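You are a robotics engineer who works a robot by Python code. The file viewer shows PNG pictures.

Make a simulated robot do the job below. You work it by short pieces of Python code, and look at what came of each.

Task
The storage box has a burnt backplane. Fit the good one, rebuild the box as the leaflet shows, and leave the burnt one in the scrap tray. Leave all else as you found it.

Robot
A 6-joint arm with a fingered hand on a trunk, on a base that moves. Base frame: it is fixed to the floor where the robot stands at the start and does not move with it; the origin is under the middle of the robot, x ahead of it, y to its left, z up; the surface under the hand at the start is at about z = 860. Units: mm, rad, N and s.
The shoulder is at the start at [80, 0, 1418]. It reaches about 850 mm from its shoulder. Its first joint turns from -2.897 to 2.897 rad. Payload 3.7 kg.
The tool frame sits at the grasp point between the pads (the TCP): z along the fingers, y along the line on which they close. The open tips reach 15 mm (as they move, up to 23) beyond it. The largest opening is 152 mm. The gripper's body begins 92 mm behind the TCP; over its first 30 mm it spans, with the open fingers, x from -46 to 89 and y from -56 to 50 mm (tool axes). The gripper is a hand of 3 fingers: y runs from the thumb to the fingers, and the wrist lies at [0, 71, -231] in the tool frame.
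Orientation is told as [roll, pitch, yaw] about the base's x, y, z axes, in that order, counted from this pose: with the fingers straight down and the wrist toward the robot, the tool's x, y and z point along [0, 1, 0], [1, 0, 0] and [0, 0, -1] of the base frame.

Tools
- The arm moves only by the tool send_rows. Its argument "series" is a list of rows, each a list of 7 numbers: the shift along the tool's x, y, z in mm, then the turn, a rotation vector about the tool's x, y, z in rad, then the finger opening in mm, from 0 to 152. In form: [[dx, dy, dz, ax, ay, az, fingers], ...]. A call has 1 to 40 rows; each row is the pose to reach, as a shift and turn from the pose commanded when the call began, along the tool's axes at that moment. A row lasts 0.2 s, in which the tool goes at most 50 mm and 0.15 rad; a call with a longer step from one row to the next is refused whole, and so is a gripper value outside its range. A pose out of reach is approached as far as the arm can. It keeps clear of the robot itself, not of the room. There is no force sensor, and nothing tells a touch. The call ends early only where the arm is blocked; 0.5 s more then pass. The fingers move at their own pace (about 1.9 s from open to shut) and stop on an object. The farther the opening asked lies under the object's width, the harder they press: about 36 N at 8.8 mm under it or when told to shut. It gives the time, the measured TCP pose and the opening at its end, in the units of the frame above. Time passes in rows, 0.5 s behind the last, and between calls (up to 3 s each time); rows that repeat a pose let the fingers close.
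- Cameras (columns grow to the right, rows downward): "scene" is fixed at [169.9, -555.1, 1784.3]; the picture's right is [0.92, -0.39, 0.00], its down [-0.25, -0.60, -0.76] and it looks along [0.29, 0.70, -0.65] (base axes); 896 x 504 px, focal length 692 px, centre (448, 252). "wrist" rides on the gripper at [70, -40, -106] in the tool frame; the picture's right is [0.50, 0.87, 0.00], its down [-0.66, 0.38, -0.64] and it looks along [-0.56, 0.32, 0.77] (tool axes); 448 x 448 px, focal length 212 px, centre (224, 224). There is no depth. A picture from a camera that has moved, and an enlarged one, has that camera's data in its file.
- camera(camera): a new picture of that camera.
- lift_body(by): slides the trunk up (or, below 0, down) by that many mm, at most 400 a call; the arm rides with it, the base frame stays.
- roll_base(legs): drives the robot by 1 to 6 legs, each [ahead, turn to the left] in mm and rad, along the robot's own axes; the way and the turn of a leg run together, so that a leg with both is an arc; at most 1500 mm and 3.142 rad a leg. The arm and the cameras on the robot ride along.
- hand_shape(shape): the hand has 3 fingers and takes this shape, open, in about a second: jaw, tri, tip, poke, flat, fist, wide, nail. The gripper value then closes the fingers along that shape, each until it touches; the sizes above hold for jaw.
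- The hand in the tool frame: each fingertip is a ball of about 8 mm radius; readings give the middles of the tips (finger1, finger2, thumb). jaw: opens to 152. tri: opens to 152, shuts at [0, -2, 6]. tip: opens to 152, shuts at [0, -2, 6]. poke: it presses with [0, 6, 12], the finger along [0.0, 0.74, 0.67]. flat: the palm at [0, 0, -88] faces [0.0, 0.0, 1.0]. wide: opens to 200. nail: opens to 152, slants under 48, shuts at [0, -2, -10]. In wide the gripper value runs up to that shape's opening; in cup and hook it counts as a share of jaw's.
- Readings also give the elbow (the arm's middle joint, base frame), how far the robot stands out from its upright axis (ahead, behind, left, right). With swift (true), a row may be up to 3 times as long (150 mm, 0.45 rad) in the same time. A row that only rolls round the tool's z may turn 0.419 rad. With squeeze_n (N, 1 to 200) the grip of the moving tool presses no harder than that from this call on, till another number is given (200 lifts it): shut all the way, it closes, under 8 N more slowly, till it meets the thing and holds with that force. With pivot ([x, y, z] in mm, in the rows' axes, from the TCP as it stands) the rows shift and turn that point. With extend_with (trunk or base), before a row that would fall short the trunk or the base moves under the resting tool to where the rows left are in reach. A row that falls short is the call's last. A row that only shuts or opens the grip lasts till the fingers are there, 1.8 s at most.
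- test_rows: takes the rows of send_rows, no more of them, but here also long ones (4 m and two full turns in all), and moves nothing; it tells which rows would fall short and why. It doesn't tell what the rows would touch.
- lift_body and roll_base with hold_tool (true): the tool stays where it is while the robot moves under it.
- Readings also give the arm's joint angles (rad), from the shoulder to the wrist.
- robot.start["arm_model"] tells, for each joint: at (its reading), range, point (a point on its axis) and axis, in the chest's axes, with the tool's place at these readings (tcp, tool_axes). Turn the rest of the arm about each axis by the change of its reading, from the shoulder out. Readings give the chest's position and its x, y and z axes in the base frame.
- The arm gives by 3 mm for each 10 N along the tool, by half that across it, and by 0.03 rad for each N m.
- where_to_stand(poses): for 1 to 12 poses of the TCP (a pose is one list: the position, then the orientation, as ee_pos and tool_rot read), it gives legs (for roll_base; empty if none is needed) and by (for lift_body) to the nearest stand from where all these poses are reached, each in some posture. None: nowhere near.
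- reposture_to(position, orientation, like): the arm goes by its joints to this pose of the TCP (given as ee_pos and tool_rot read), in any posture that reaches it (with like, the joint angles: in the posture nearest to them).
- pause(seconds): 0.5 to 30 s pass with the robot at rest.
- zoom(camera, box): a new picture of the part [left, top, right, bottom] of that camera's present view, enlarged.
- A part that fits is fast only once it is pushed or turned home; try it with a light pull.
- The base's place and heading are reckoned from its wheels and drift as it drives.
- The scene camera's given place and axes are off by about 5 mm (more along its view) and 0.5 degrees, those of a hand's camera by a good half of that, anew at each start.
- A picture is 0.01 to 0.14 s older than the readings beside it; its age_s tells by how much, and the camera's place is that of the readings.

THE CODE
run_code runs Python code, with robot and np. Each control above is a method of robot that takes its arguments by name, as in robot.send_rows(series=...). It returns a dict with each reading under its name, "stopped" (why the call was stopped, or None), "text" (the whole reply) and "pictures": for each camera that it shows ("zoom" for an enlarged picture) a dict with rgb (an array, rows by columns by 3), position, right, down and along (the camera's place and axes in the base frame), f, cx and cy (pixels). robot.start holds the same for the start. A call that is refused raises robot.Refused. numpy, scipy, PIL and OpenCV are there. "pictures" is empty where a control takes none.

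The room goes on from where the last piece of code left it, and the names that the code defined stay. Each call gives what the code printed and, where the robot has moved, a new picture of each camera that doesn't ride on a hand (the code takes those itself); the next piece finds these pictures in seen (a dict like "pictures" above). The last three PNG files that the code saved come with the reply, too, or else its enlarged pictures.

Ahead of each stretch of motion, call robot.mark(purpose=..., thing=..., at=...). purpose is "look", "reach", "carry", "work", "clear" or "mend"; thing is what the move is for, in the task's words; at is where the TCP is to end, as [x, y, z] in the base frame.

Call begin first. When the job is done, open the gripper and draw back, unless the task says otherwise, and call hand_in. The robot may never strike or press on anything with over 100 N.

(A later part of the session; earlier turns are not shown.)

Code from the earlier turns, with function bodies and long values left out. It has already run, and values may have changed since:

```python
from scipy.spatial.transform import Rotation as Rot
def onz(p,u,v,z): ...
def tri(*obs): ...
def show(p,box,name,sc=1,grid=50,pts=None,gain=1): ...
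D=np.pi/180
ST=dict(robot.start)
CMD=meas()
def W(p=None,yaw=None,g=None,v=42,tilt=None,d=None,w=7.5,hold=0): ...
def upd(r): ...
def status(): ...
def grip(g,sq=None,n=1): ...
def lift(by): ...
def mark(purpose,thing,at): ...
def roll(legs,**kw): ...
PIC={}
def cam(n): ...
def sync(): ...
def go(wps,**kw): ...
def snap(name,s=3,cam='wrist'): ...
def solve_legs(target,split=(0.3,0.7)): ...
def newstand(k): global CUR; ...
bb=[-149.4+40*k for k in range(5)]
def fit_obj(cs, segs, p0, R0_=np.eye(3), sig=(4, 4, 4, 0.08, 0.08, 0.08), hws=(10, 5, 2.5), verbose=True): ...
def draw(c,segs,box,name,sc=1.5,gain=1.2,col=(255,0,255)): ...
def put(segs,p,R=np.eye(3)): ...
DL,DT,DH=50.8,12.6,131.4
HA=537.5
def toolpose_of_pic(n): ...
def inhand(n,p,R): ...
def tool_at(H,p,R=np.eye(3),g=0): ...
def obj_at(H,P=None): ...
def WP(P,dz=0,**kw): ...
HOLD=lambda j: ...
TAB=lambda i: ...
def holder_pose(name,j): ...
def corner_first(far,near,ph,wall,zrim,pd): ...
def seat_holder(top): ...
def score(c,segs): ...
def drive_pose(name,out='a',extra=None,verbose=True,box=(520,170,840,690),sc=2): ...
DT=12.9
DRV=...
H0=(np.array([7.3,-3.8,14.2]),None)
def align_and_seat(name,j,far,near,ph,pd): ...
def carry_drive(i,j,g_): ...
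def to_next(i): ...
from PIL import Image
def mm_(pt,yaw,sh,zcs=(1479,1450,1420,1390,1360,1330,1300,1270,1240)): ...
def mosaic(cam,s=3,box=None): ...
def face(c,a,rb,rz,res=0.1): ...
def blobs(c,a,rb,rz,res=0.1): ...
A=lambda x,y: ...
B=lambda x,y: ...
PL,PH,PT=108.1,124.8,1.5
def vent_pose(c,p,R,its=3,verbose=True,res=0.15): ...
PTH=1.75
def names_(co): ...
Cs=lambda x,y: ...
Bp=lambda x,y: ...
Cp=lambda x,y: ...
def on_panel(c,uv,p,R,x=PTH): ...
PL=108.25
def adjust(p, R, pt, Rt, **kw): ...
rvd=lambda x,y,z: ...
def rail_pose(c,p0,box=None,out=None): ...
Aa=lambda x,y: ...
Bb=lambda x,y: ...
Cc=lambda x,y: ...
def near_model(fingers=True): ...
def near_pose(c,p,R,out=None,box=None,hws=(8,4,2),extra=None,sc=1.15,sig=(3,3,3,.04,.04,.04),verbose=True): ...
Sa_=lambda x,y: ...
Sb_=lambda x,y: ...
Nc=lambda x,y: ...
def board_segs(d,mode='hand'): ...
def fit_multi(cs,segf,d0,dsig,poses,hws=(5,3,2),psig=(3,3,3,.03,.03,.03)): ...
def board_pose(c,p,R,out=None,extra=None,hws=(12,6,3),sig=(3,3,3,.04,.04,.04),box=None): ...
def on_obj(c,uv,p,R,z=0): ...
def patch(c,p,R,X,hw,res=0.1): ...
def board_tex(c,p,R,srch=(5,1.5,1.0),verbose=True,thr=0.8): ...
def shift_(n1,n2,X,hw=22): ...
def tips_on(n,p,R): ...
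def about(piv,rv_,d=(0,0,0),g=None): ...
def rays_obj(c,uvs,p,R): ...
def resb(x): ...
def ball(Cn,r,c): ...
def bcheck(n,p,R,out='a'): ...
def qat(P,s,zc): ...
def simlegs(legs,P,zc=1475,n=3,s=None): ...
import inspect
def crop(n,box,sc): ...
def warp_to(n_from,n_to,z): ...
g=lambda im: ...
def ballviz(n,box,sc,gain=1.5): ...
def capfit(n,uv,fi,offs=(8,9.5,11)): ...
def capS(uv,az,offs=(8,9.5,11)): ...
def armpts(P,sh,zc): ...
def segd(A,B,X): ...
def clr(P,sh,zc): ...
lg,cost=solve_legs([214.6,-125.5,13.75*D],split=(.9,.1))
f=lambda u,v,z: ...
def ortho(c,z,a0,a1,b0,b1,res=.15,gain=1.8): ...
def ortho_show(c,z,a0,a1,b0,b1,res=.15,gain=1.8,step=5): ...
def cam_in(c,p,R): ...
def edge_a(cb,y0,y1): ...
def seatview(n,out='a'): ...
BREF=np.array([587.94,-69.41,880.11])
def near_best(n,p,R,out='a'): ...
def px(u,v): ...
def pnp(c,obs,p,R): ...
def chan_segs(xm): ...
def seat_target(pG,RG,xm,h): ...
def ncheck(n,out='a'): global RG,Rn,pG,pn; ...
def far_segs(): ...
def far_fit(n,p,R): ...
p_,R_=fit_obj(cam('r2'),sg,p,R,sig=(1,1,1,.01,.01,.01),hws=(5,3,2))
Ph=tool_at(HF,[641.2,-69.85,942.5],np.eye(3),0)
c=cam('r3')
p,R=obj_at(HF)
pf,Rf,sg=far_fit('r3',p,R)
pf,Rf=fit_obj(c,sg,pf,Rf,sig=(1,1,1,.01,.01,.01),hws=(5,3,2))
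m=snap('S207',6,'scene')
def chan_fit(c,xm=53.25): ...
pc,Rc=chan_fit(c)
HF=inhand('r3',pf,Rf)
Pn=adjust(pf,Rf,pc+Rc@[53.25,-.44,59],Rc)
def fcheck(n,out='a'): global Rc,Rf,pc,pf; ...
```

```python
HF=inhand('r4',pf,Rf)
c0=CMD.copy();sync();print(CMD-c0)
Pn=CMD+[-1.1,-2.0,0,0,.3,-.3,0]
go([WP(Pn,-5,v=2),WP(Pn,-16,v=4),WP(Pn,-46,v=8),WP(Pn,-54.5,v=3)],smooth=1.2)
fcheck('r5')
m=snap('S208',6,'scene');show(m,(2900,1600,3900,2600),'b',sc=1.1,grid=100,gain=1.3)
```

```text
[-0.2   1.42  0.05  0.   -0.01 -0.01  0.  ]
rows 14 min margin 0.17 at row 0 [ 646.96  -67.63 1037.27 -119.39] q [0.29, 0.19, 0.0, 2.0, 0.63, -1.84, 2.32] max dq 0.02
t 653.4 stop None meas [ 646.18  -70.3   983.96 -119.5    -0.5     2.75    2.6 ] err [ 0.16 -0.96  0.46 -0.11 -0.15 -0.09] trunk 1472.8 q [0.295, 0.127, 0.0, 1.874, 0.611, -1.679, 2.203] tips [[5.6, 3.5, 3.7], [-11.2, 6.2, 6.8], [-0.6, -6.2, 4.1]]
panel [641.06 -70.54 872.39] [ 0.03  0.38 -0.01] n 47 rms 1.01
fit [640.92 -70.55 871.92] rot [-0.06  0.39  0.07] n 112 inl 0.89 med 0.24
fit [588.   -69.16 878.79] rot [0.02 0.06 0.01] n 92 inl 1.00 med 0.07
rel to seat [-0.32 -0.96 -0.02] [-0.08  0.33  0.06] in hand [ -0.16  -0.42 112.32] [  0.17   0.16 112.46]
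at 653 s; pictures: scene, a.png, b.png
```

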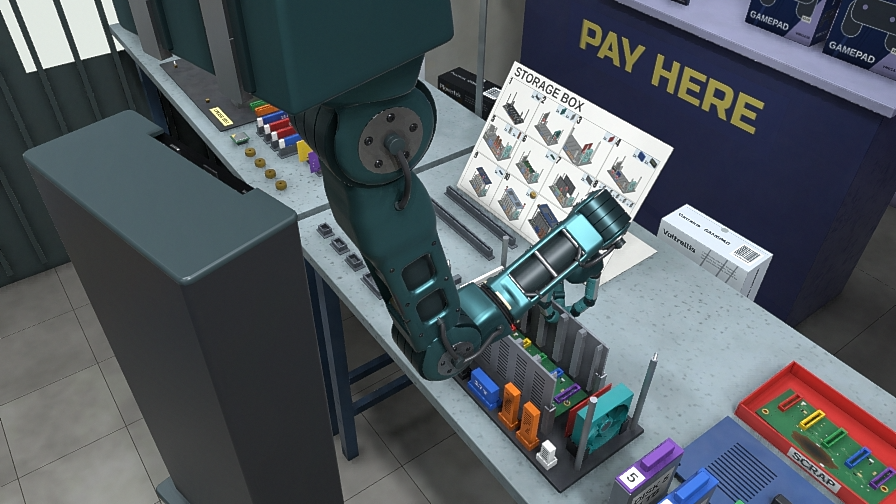

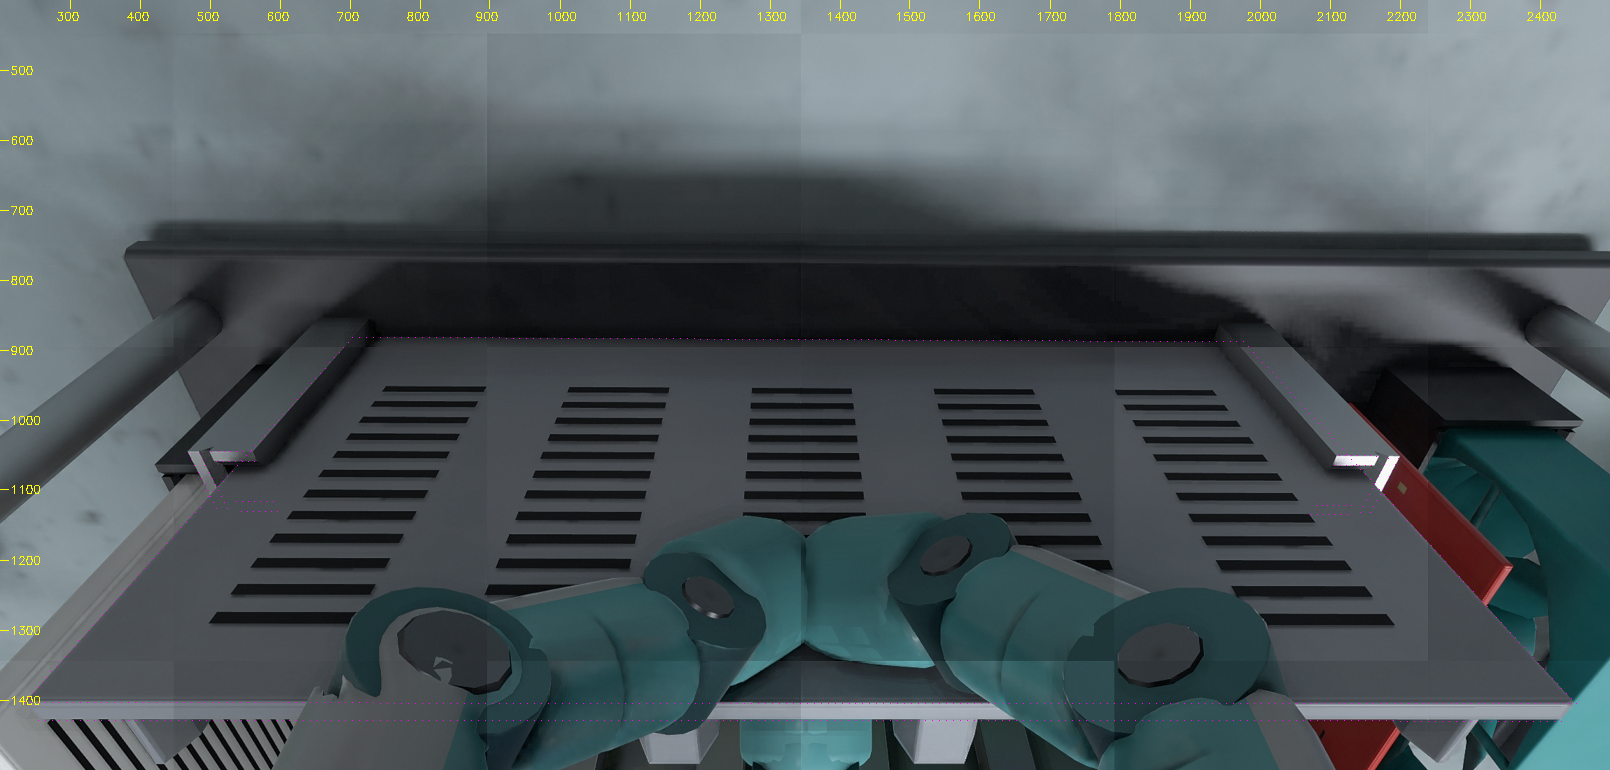

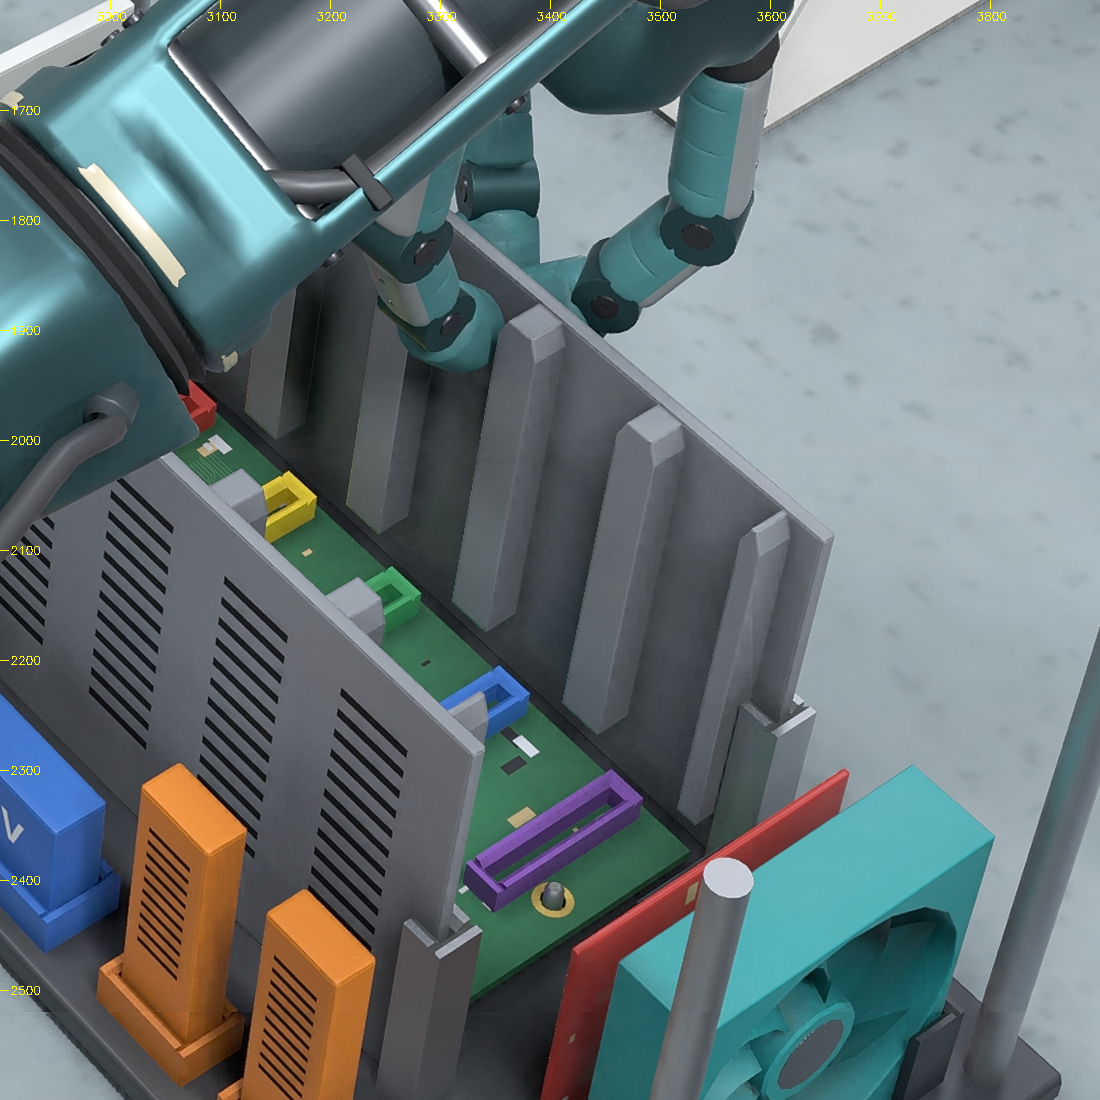

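```python
go([W(d=[0,1.1,.3],v=1.2)],smooth=.3)
mark('clear','far side panel',[660,-30,1085])
grip(30)
go([W(d=[-1,0,32],v=16),W([660,-30,1088],yaw=-95,tilt=(0,0),g=27,v=36)],smooth=1.6)
snap('r6',6);show(PIC['r6'],(0,0,2688,2000),'a',sc=.55,grid=200,gain=1.3)
lg,cost=solve_legs([15,-167,-37*D],split=(.9,.1));print(lg,cost)
mark('reach','disk 5 (purple)',[532,-348.7,1020.5])
CMD[3]=-146;roll(lg);newstand(6)
go([W([532,-348.7,1075],yaw=-120,v=36),W([532,-348.7,1052],v=12)],smooth=2)
snap('d5a',6);show(PIC['d5a'],(0,0,2688,2200),'b',sc=.5,grid=200,gain=1.3)
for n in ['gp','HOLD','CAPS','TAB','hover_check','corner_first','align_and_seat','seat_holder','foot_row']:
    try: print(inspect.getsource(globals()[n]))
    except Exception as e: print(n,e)
print(np.array(DRV).tolist(),DL,DT,DH,HA,H0)
```

```text
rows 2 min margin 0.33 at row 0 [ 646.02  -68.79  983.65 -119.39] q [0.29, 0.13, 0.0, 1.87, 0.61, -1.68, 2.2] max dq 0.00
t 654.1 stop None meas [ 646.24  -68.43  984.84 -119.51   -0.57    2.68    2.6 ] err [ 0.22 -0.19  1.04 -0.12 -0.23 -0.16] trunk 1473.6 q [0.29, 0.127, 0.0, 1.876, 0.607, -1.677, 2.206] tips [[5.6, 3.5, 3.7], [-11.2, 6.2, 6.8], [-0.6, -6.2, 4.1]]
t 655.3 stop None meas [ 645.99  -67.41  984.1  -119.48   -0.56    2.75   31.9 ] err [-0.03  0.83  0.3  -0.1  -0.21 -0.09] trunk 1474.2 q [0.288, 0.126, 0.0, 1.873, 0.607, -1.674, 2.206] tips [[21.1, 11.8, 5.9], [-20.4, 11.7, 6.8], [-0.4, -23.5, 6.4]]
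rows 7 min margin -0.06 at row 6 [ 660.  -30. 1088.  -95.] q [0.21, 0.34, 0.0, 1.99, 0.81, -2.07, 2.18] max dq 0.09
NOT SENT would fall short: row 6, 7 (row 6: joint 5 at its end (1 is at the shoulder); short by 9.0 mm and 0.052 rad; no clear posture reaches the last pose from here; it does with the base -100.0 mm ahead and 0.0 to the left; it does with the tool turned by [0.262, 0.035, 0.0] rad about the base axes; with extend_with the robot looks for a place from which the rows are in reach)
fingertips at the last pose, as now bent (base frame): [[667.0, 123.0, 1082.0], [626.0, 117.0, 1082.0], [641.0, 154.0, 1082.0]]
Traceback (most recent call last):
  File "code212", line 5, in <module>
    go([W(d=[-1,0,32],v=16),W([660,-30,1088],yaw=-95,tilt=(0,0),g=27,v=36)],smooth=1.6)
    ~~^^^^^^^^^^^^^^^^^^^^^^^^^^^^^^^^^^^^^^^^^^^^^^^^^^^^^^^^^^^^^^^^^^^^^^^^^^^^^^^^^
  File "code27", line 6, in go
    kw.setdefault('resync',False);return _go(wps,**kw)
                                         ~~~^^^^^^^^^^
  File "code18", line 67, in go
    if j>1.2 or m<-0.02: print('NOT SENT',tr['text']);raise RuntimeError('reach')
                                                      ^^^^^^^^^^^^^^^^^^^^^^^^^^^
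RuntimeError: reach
at 655 s; pictures: scene
```

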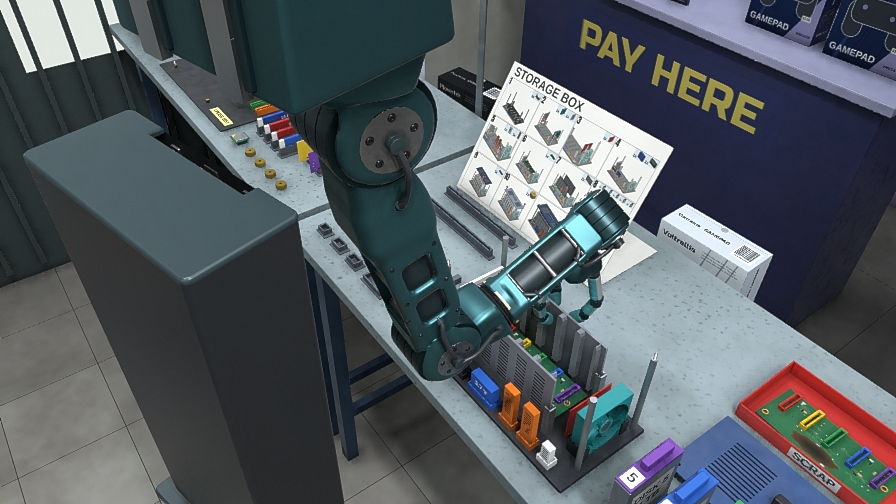

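```python
mark('clear','far side panel',[640,-60,1080])
go([W(d=[-1,0,32],v=16),W([640,-62,1080],yaw=-120,tilt=(0,0),g=27,v=30)],smooth=1.6)
snap('r6',6);show(PIC['r6'],(0,0,2688,2000),'a',sc=.55,grid=200,gain=1.3)
lg,cost=solve_legs([15,-167,-37*D],split=(.9,.1));print(lg,cost)
mark('reach','disk 5 (purple)',[532,-348.7,1020.5])
CMD[3]=-171;roll(lg);newstand(6)
go([W([532,-348.7,1078],yaw=-120,v=36),W([532,-348.7,1052],v=12)],smooth=2)
snap('d5a',6);show(PIC['d5a'],(0,0,2688,2200),'b',sc=.5,grid=200,gain=1.3)
print(np.array(DRV).tolist(),DL,DT,DH,HA,H0)
```

```text
rows 6 min margin 0.08 at row 5 [ 640.  -62. 1080. -120.] q [0.28, 0.21, 0.0, 2.16, 0.66, -1.92, 2.42] max dq 0.08
t 656.9 stop None meas [ 639.92  -63.06 1079.53 -119.83    0.1    -0.04   25.8 ] err [-0.08 -1.06 -0.47  0.17  0.1  -0.04] trunk 1474.2 q [0.284, 0.206, 0.0, 2.162, 0.66, -1.923, 2.414] tips [[17.2, 10.9, 6.0], [-18.8, 11.3, 6.1], [0.1, -20.9, 6.1]]
[[np.float64(-186.91665029694474), np.float64(0.020414509145421318)], [np.float64(-20.768516699660527), np.float64(-0.8997179879374552)]] 5.557525077282028e-28
t 660.9 stop None meas [ 329.63 -459.38 1078.43 -171.69    0.11    0.04   25.9 ] err [ 0.06 -0.07 -0.12 -0.01  0.03  0.05] trunk 1474.0 q [0.286, 0.204, 0.0, 2.161, 0.656, -1.92, 2.417] tips [[19.2, 10.7, 6.2], [-18.6, 10.6, 6.2], [0.4, -21.8, 6.3]]
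base [  15.57 -169.55] -38.07123175679329 shoulder [  78.55 -218.88]
rows 12 min margin 0.08 at row 3 [ 409.4  -415.69 1078.33 -151.3 ] q [0.05, 0.31, 0.0, 1.99, 0.7, -1.92, 2.3] max dq 0.11
t 663.7 stop None meas [ 532.07 -347.72 1052.35 -119.85    0.15    0.22   25.9 ] err [0.07 0.98 0.35 0.15 0.08 0.22] trunk 1474.0 q [-0.232, 0.557, 0.0, 1.457, 0.731, -1.855, 1.93] tips [[19.2, 10.7, 6.2], [-18.6, 10.6, 6.2], [0.4, -21.8, 6.3]]
[[[50.8, -12.4, -8.0], [50.8, -12.4, -129.4]], [[50.8, 12.4, -8.0], [50.8, 12.4, -129.4]], [[50.8, -10.9, -131.4], [50.8, 10.9, -131.4]], [[50.8, -11.9, -4.0], [50.8, 11.9, -4.0]], [[48.8, -12.9, -0.8], [10.0, -12.9, -0.8]], [[48.8, 12.9, -0.8], [10.0, 12.9, -0.8]], [[-14.6, -4.0, 13.8], [-14.6, 4.0, 13.8]]] 50.8 12.9 131.4 537.5 (array([ 7.3, -3.8, 14.2]), None)
at 664 s; pictures: scene, a.png, b.png
```

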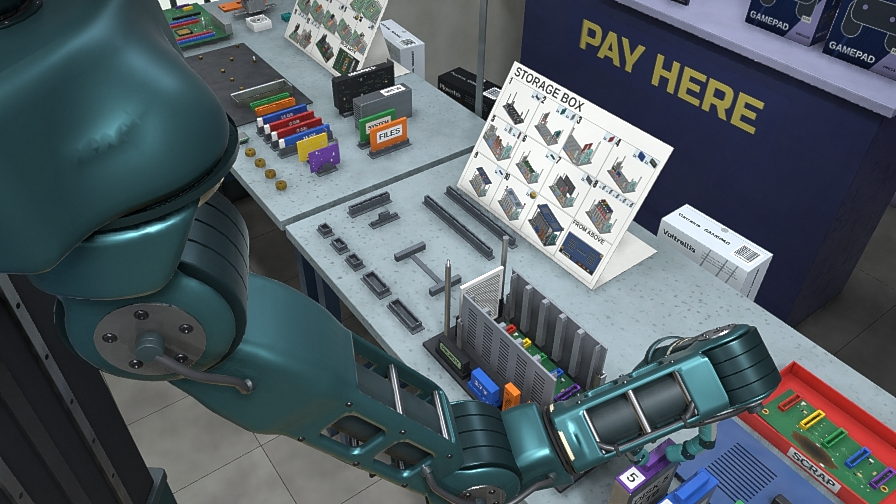

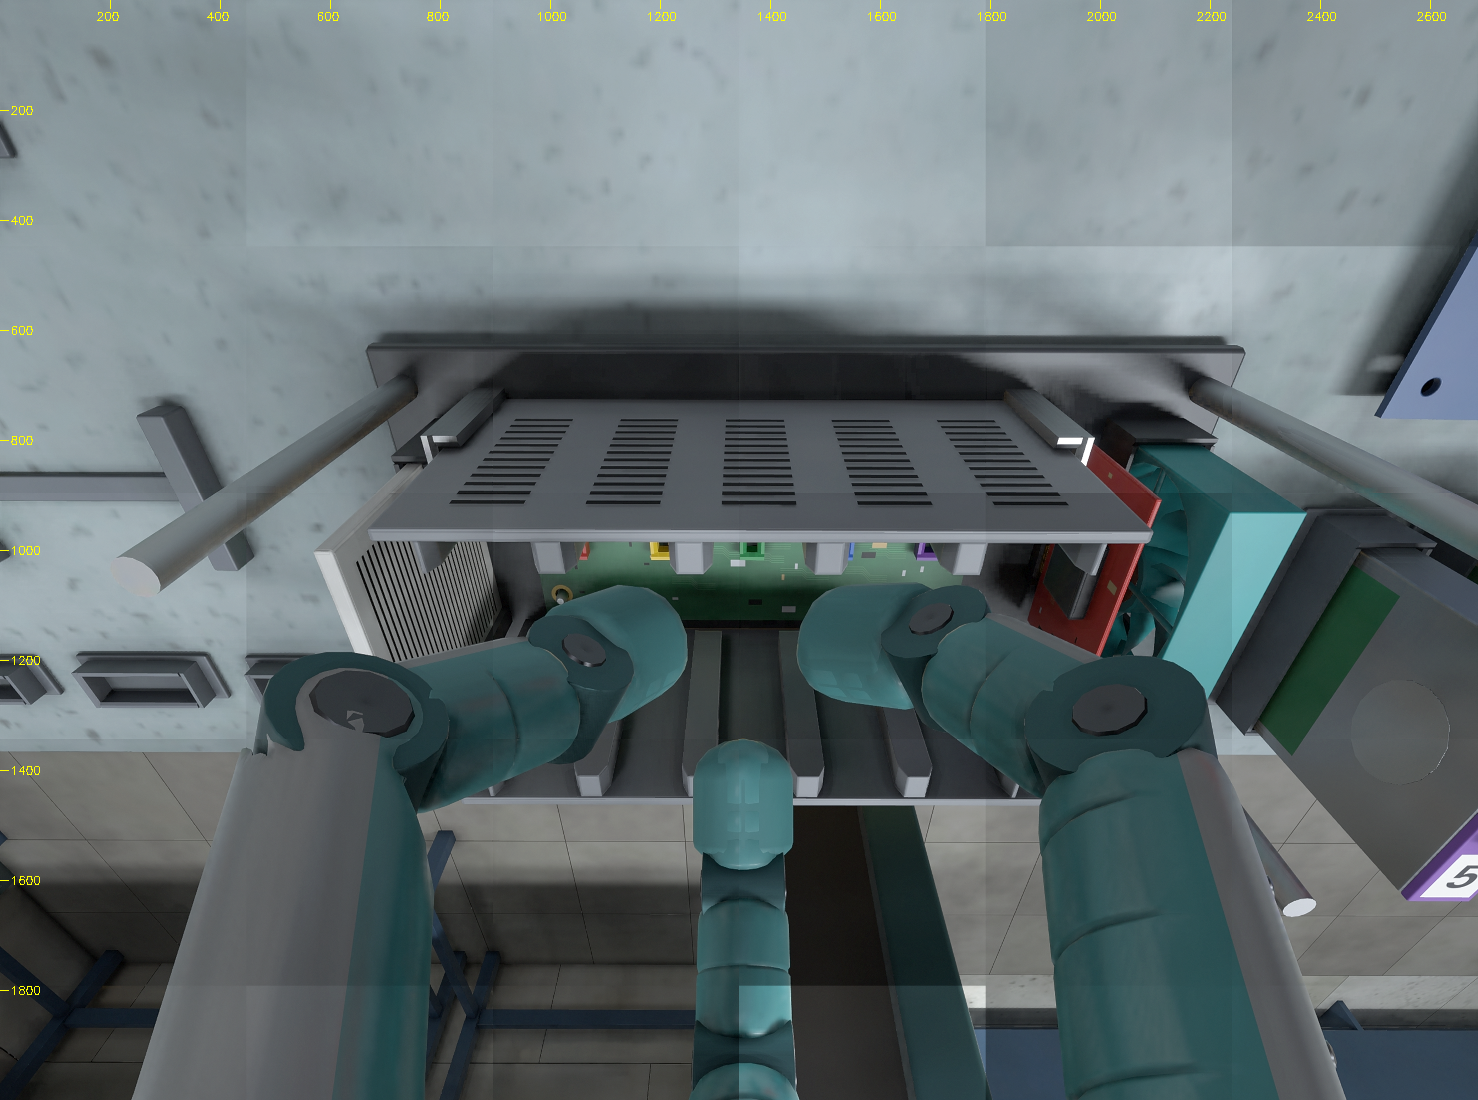

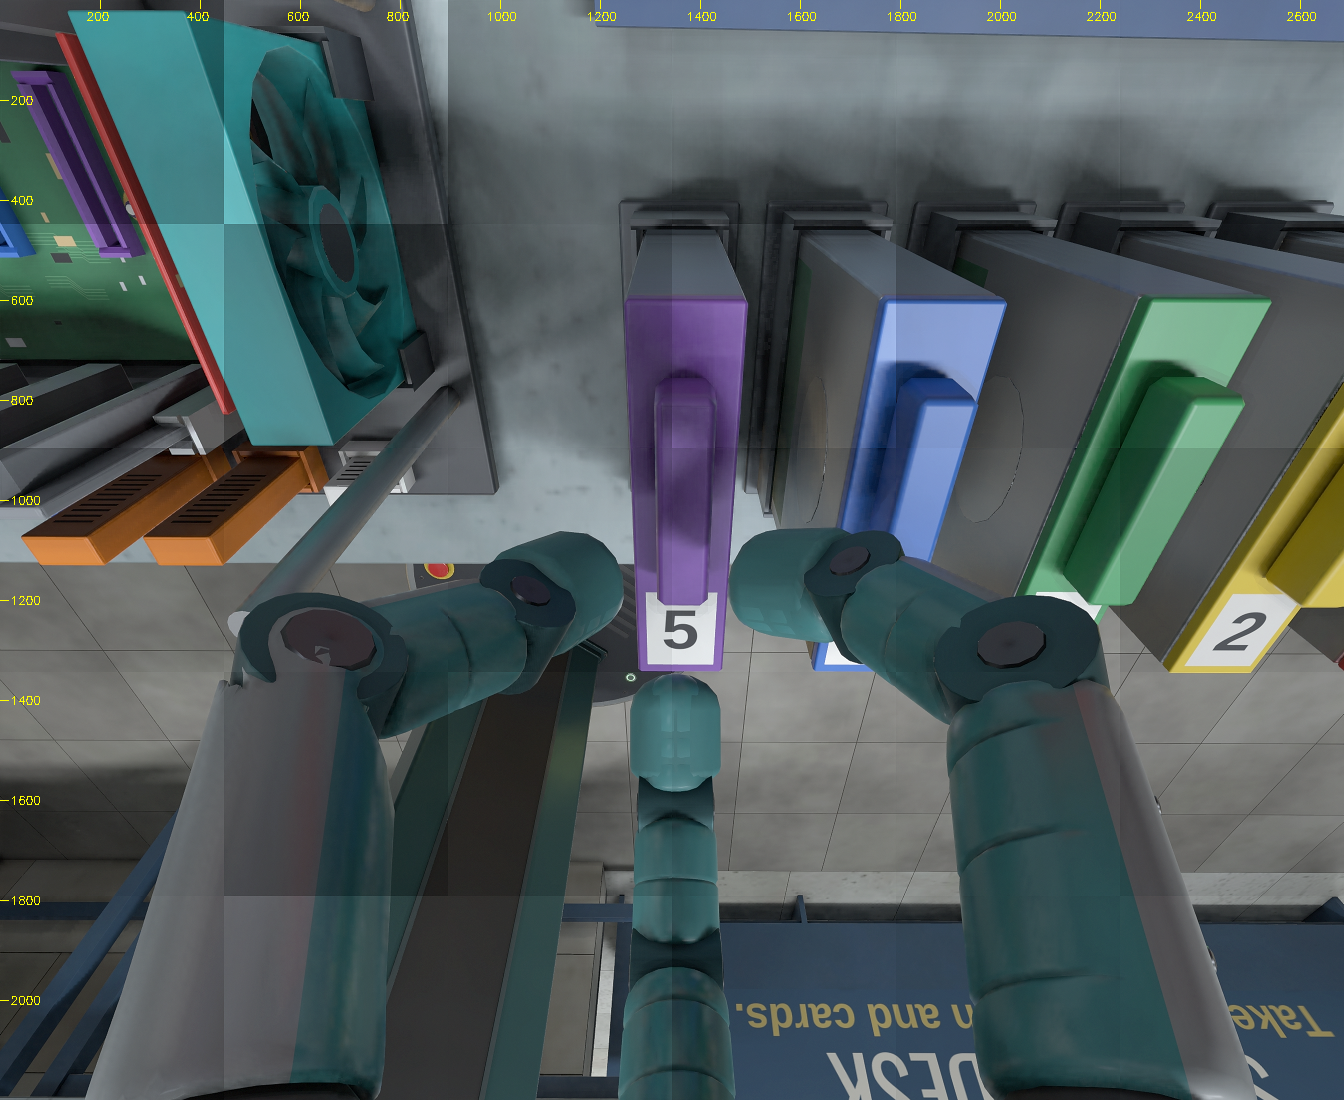

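```python
c=cam('r6')
pc,Rc=chan_fit(c)
pf,Rf=vent_pose(c,np.array([641.2,-69.85,873.3]),np.eye(3))
print('far top mid',Rc.T@(pf+Rf@[0,0,PH]-pc))
cb=cam_in(c,pc,Rc)
Image.fromarray(np.vstack([ortho_show(cb,118,36,60,-115,115,.15,1.4,step=2),ortho_show(cb,118,-60,-36,-115,115,.15,1.4,step=2)])).save('a.png')
m=snap('S209',6,'scene');show(m,(2650,1550,3750,2550),'b',sc=1.2,grid=100,gain=1.3)
show(PIC['r6'],(1000,1300,1800,1520),'c',sc=2,grid=100,gain=1.4)
```

```text
fit [588.08 -68.43 880.89] rot [-0.01  0.    0.04] n 58 inl 1.00 med 0.16
panel [641.51 -68.55 873.94] [-0.02 -0.77  0.04] n 60 rms 0.51
far top mid [ 51.75  -0.14 117.85]
at 664 s; pictures: a.png, b.png, c.png
```

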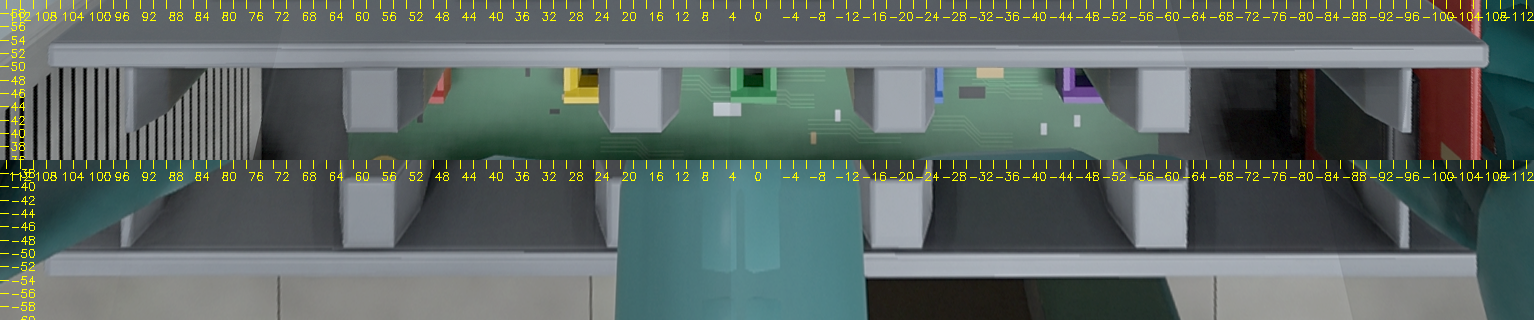

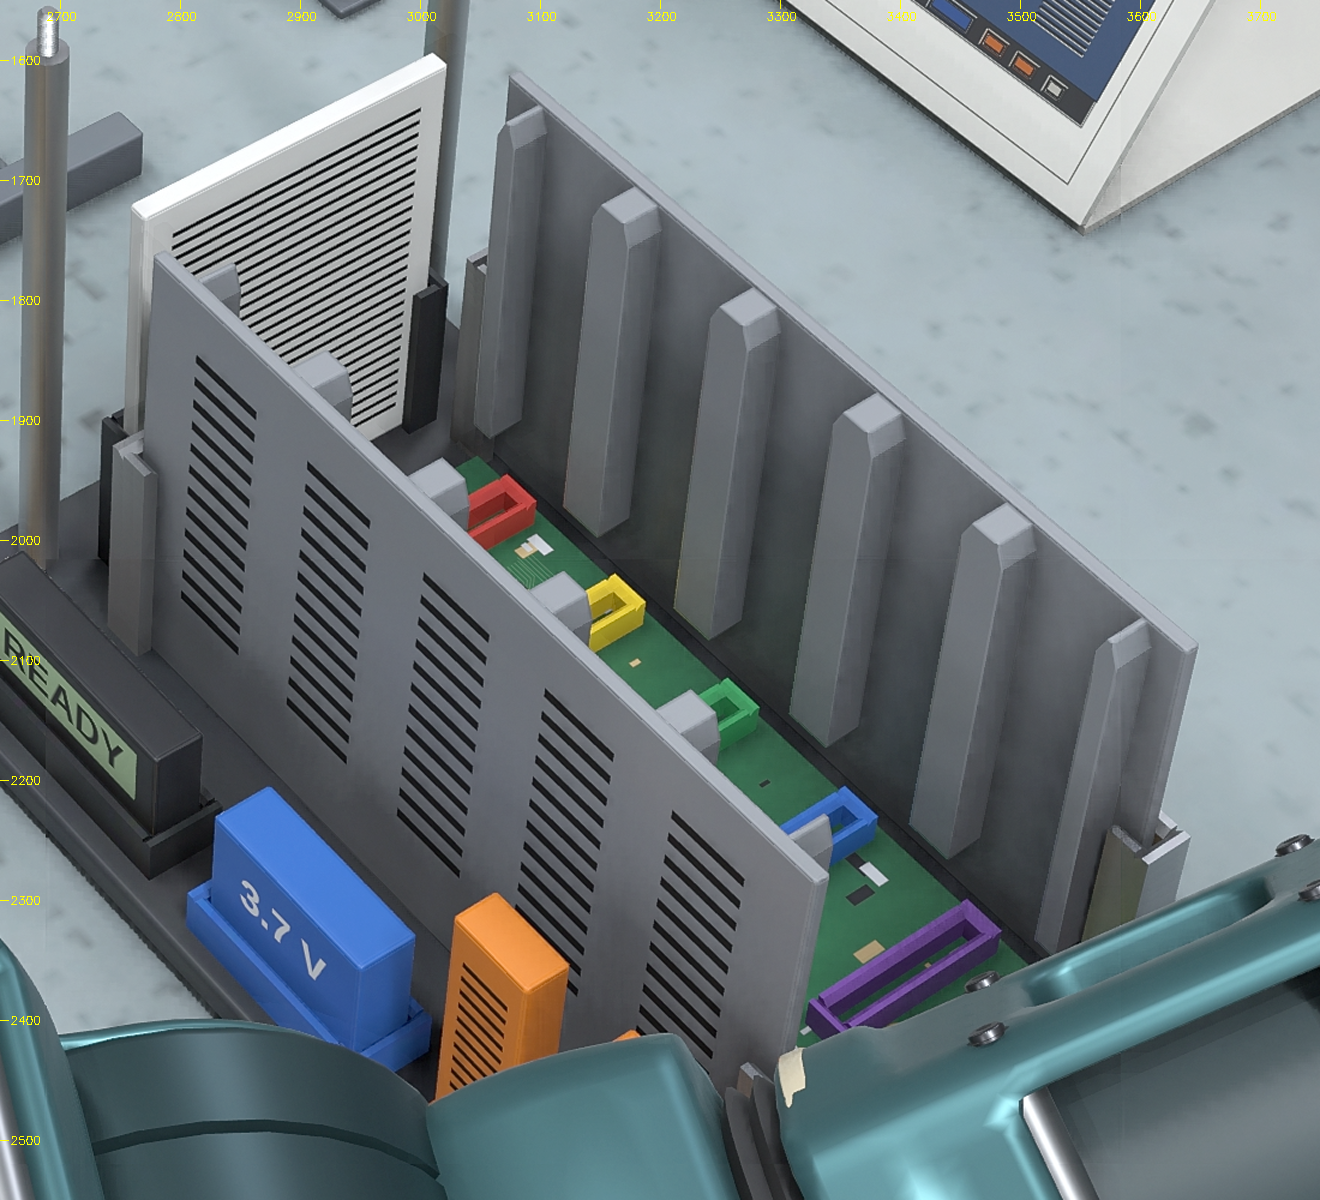

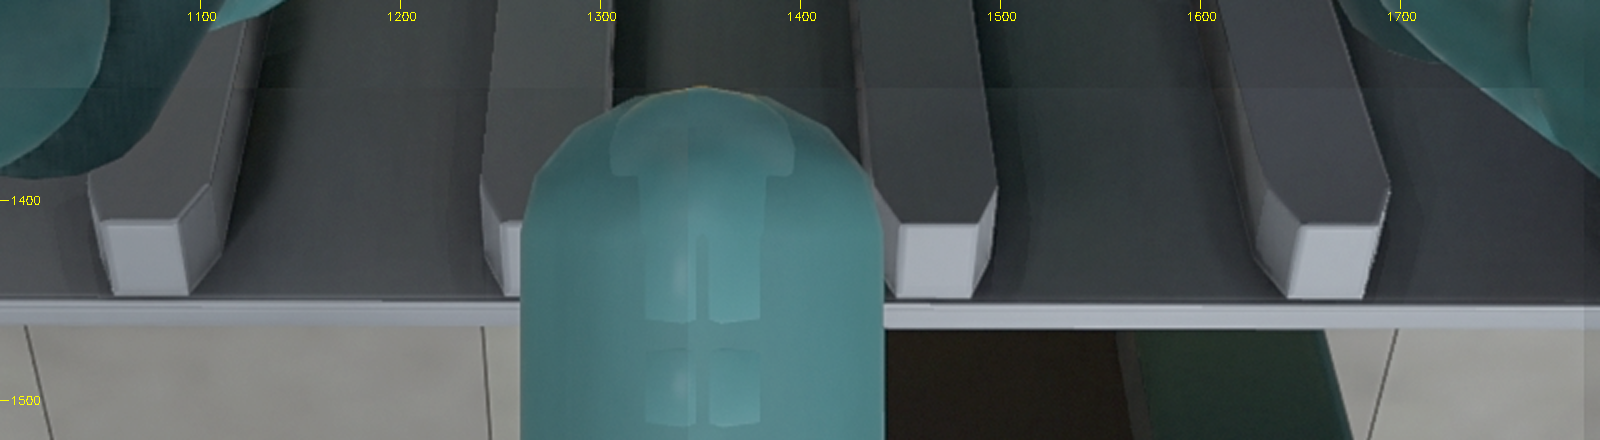

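```python
c=cam('d5a')
CAPSEG=np.array([[(DL,-DT+1,-.8),(DL,DT-1,-.8)],[(DL-2,-DT,-.8),(5,-DT,-.8)],[(DL-2,DT,-.8),(5,DT,-.8)],[(-14.6,-4,13.8),(-14.6,4,13.8)],[(-DL,-DT+1,-.8),(-DL,DT-1,-.8)]],float)
DP={}
for j in (4,3,2):
    p0=onz(c,*{4:(1372,597),3:(1884,598),2:(2413,598)}[j],1004.6)-[DL,0,-.8];print(p0)
    sg=CAPSEG if j==4 else CAPSEG[:3]
    DP[j]=fit_obj(c,sg,p0,sig=(2,2,.5,1e-3,1e-3,.01),hws=(8,4,2))
draw(c,np.vstack([put(CAPSEG,*DP[j]) for j in DP]+[HOLD(j) for j in range(5)]),(1100,350,2688,1450),'a',sc=.9)
print(toolpose_of_pic('d5a')[0])
print('NR',onz(c,480,1248,1039))
print(tri((c,1372,597),(cam('S209'),0,0)) if 0 else '')
```

```text
[ 536.59 -349.85 1005.4 ]
fit [ 536.55 -349.88 1005.45] rot [ 0.   -0.01 -0.09] n 96 inl 0.98 med 0.14
[ 536.61 -403.19 1005.4 ]
fit [ 536.33 -403.12 1005.86] rot [-0.01 -0.    0.03] n 75 inl 0.32 med 1.61
[ 536.73 -458.21 1005.4 ]
fit [ 536.67 -457.02 1005.39] rot [-0.   -0.   -0.12] n 51 inl 0.88 med 0.14
[ 532.14 -347.59 1052.63]
NR [ 528.43 -249.03 1039.  ]
at 664 s; pictures: a.png
```

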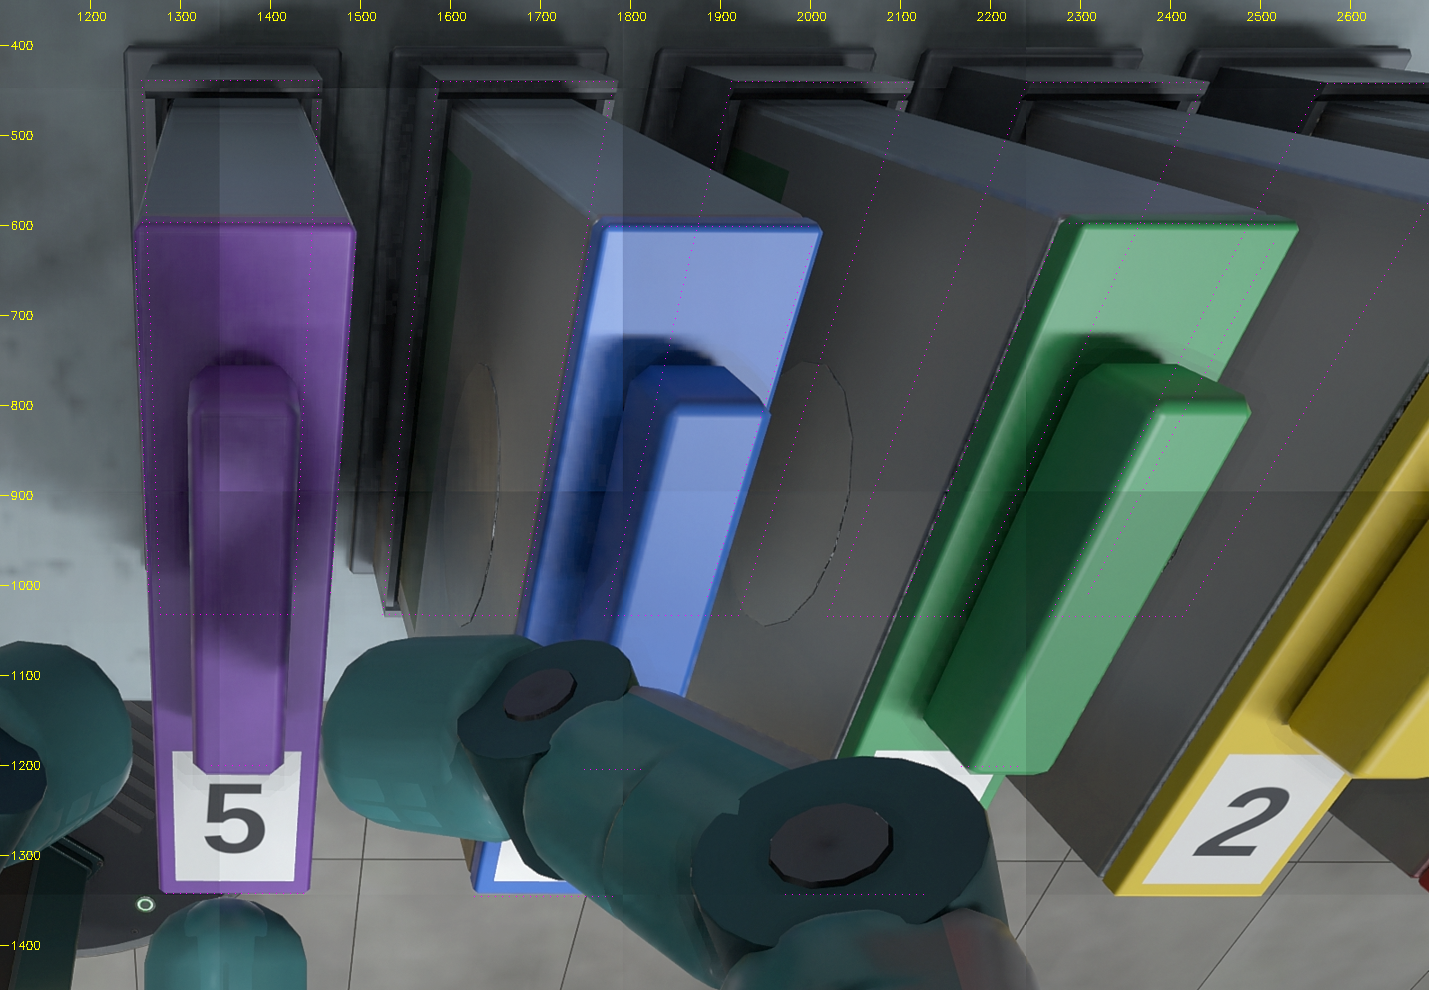

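```python
DN=['disk 1 (red)','disk 2 (yellow)','disk 3 (green)','disk 4 (blue)','disk 5 (purple)']
def take(j,name,p,R,tilt=(0,0)):
    x,_=toolpose_of_pic(name);tgt=p+R@[-5.7,0,15.0];g_=CMD[:3]+tgt-x;yaw=-120+Rot.from_matrix(R).as_rotvec()[2]/D
    print('grip at',g_)
    go([W(g_+[0,0,17],yaw=yaw,v=8),W(g_+[0,0,4],v=8),W(g_,v=4)],smooth=1)
    grip(0,36)
    rr=np.linalg.norm(np.array(ST['fingertips'])[:,:2],axis=1);print(rr);assert rr.min()>8.5 and rr.max()<18,rr
    mark('carry',DN[j],[582.3,bb[4-j],1035])
    go([W(g_+[0,0,8],v=4),W(g_+[0,0,42],v=10)],smooth=1)
    return g_
DSEG=np.array([[(DL,-DT+.5,-9),(DL,-DT+.5,-DH+3)],[(DL,DT-.5,-9),(DL,DT-.5,-DH+3)],[(DL,-DT+2,-DH),(DL,DT-2,-DH)],[(DL,-DT+1,-.8),(DL,DT-1,-.8)],[(DL-2,-DT,-.8),(12,-DT,-.8)],[(DL-2,DT,-.8),(12,DT,-.8)],[(-14.6,-4,13.8),(-14.6,4,13.8)]],float)
g_=take(4,'d5a',*DP[4])
snap('d5b',6);c=cam('d5b');x,Rt_=toolpose_of_pic('d5b')
show(PIC['d5b'],(1000,350,1700,1500),'a',sc=1.1,grid=100,gain=1.3)
m=snap('S210',6,'scene');show(m,(3400,2300,4400,3024),'b',sc=1.2,grid=100,gain=1.3)
```

```text
grip at [ 530.71 -350.98 1019.81]
rows 6 min margin 0.17 at row 0 [ 531.7  -349.24 1048.41 -120.02] q [-0.23, 0.55, 0.0, 1.45, 0.73, -1.84, 1.92] max dq 0.02
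t 665.2 stop None meas [ 531.12 -349.87 1019.6  -119.89    0.18    0.29   25.9 ] err [ 0.41  1.11 -0.22  0.2   0.11  0.29] trunk 1474.1 q [-0.227, 0.531, 0.0, 1.375, 0.714, -1.778, 1.855] tips [[19.2, 10.7, 6.2], [-18.6, 10.6, 6.2], [0.4, -21.8, 6.3]]
t 666.5 stop None meas [ 531.2  -350.   1020.63 -119.96   -0.32   -0.13   15.4 ] err [ 0.5   0.98  0.81  0.13 -0.4  -0.12] trunk 1474.1 q [-0.229, 0.525, 0.0, 1.388, 0.709, -1.775, 1.854] tips [[15.7, 9.2, 6.3], [-13.6, 8.0, 4.5], [-0.3, -13.7, 6.5]]
[18.2  15.78 13.7 ]
Traceback (most recent call last):
  File "code216", line 13, in <module>
    g_=take(4,'d5a',*DP[4])
  File "code216", line 8, in take
    rr=np.linalg.norm(np.array(ST['fingertips'])[:,:2],axis=1);print(rr);assert rr.min()>8.5 and rr.max()<18,rr
                                                                                ^^^^^^^^^^^^^^^^^^^^^^^^^^^^
AssertionError: [18.2  15.78 13.7 ]
at 667 s; pictures: scene
```

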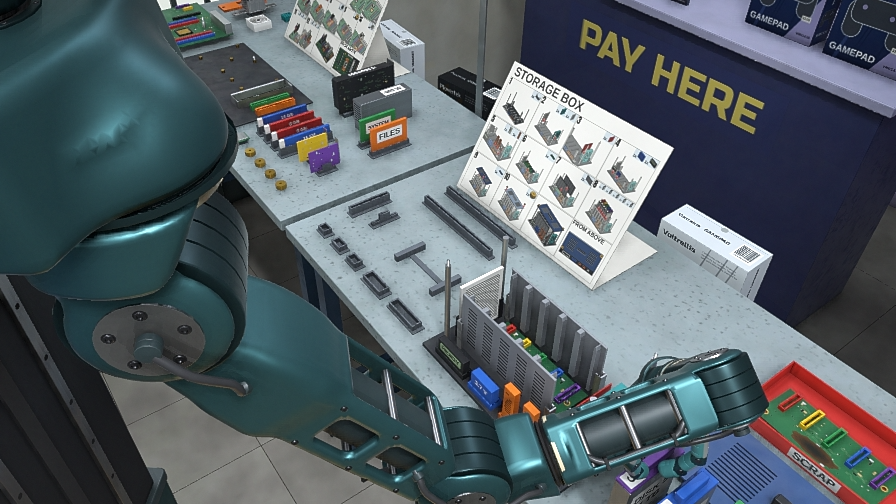

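```python
r=robot.pause(seconds=.6);upd(r);status()
snap('d5b',6);c=cam('d5b')
p,R=fit_obj(c,CAPSEG[:4],*DP[4],sig=(2,2,1,.01,.01,.01),hws=(8,4,2));print(tips_on('d5b',p,R).round(1).tolist())
draw(c,put(CAPSEG,p,R),(900,400,1800,1700),'a',sc=.9,gain=1.3)
```

```text
t 667.1 stop None meas [ 529.74 -348.65 1018.43 -119.9    -0.      0.21   15.  ] err [-0.97  2.33 -1.38  0.2  -0.08  0.21] trunk 1473.5 q [-0.229, 0.525, 0.0, 1.382, 0.712, -1.777, 1.857] tips [[11.9, 6.5, 5.4], [-10.0, 5.4, 4.2], [-0.1, -11.4, 5.1]]
fit [ 537.65 -349.59 1005.57] rot [0.05 0.47 0.05] n 84 inl 0.92 med 0.17
[[-1.0, -10.6, 7.7], [-19.4, 1.3, 8.8], [-2.4, 10.9, 7.9]]
at 667 s; pictures: scene, a.png
```

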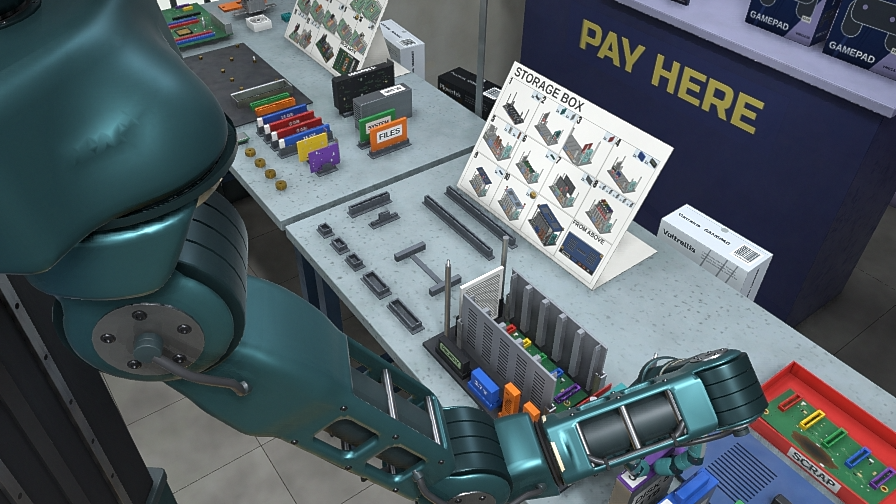

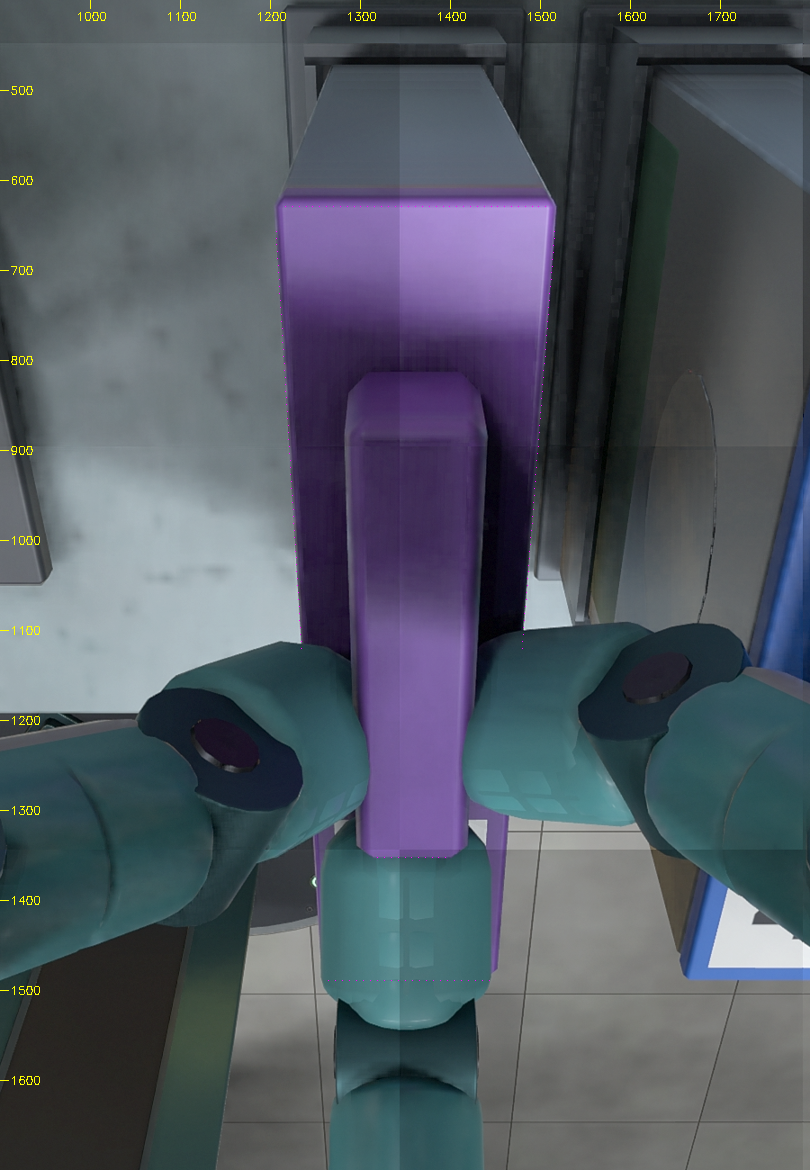

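```python
DSEG=np.array([[(DL,-DT+.5,-9),(DL,-DT+.5,-DH+3)],[(DL,DT-.5,-9),(DL,DT-.5,-DH+3)],[(DL,-DT+2,-DH),(DL,DT-2,-DH)],[(DL,-DT+1,-.8),(DL,DT-1,-.8)],[(DL-2,-DT,-.8),(12,-DT,-.8)],[(DL-2,DT,-.8),(12,DT,-.8)],[(-14.6,-4,13.8),(-14.6,4,13.8)]],float)
HD=inhand('d5b',p,R)
mark('carry',DN[4],[582.3,bb[0],1035])
g_=CMD[:3].copy()
go([W(g_+[0,0,8],v=4),W(g_+[0,0,44],v=10)],smooth=1)
snap('d5c',6);c=cam('d5c');p,R=obj_at(HD)
p,R=fit_obj(c,DSEG,p,R,sig=(2,2,1,.03,.03,.02),hws=(14,8,4,2));HD=inhand('d5c',p,R);print(HD[0],toolpose_of_pic('d5c')[0]-p)
draw(c,put(DSEG,p,R),(1000,350,1700,1450),'a',sc=1.1,gain=1.3)
print(bb)
```

```text
rows 7 min margin 0.13 at row 6 [ 530.71 -350.98 1063.81 -120.09] q [-0.22, 0.57, 0.0, 1.48, 0.74, -1.88, 1.95] max dq 0.02
t 669.7 stop None meas [ 532.13 -351.16 1063.71 -119.95    0.13    0.39   15.  ] err [ 1.42 -0.18 -0.1   0.14  0.05  0.39] trunk 1474.1 q [-0.225, 0.567, 0.0, 1.485, 0.74, -1.888, 1.955] tips [[11.9, 6.5, 5.4], [-9.0, 5.2, 4.3], [-0.5, -12.5, 4.3]]
fit [ 540.1  -351.94 1049.48] rot [0.37 0.49 0.33] n 130 inl 0.64 med 0.54
[ 7.65 -3.36 14.24] [-8.21  0.87 14.3 ]
[-149.4, -109.4, -69.4, -29.400000000000006, 10.599999999999994]
at 670 s; pictures: scene, a.png
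```

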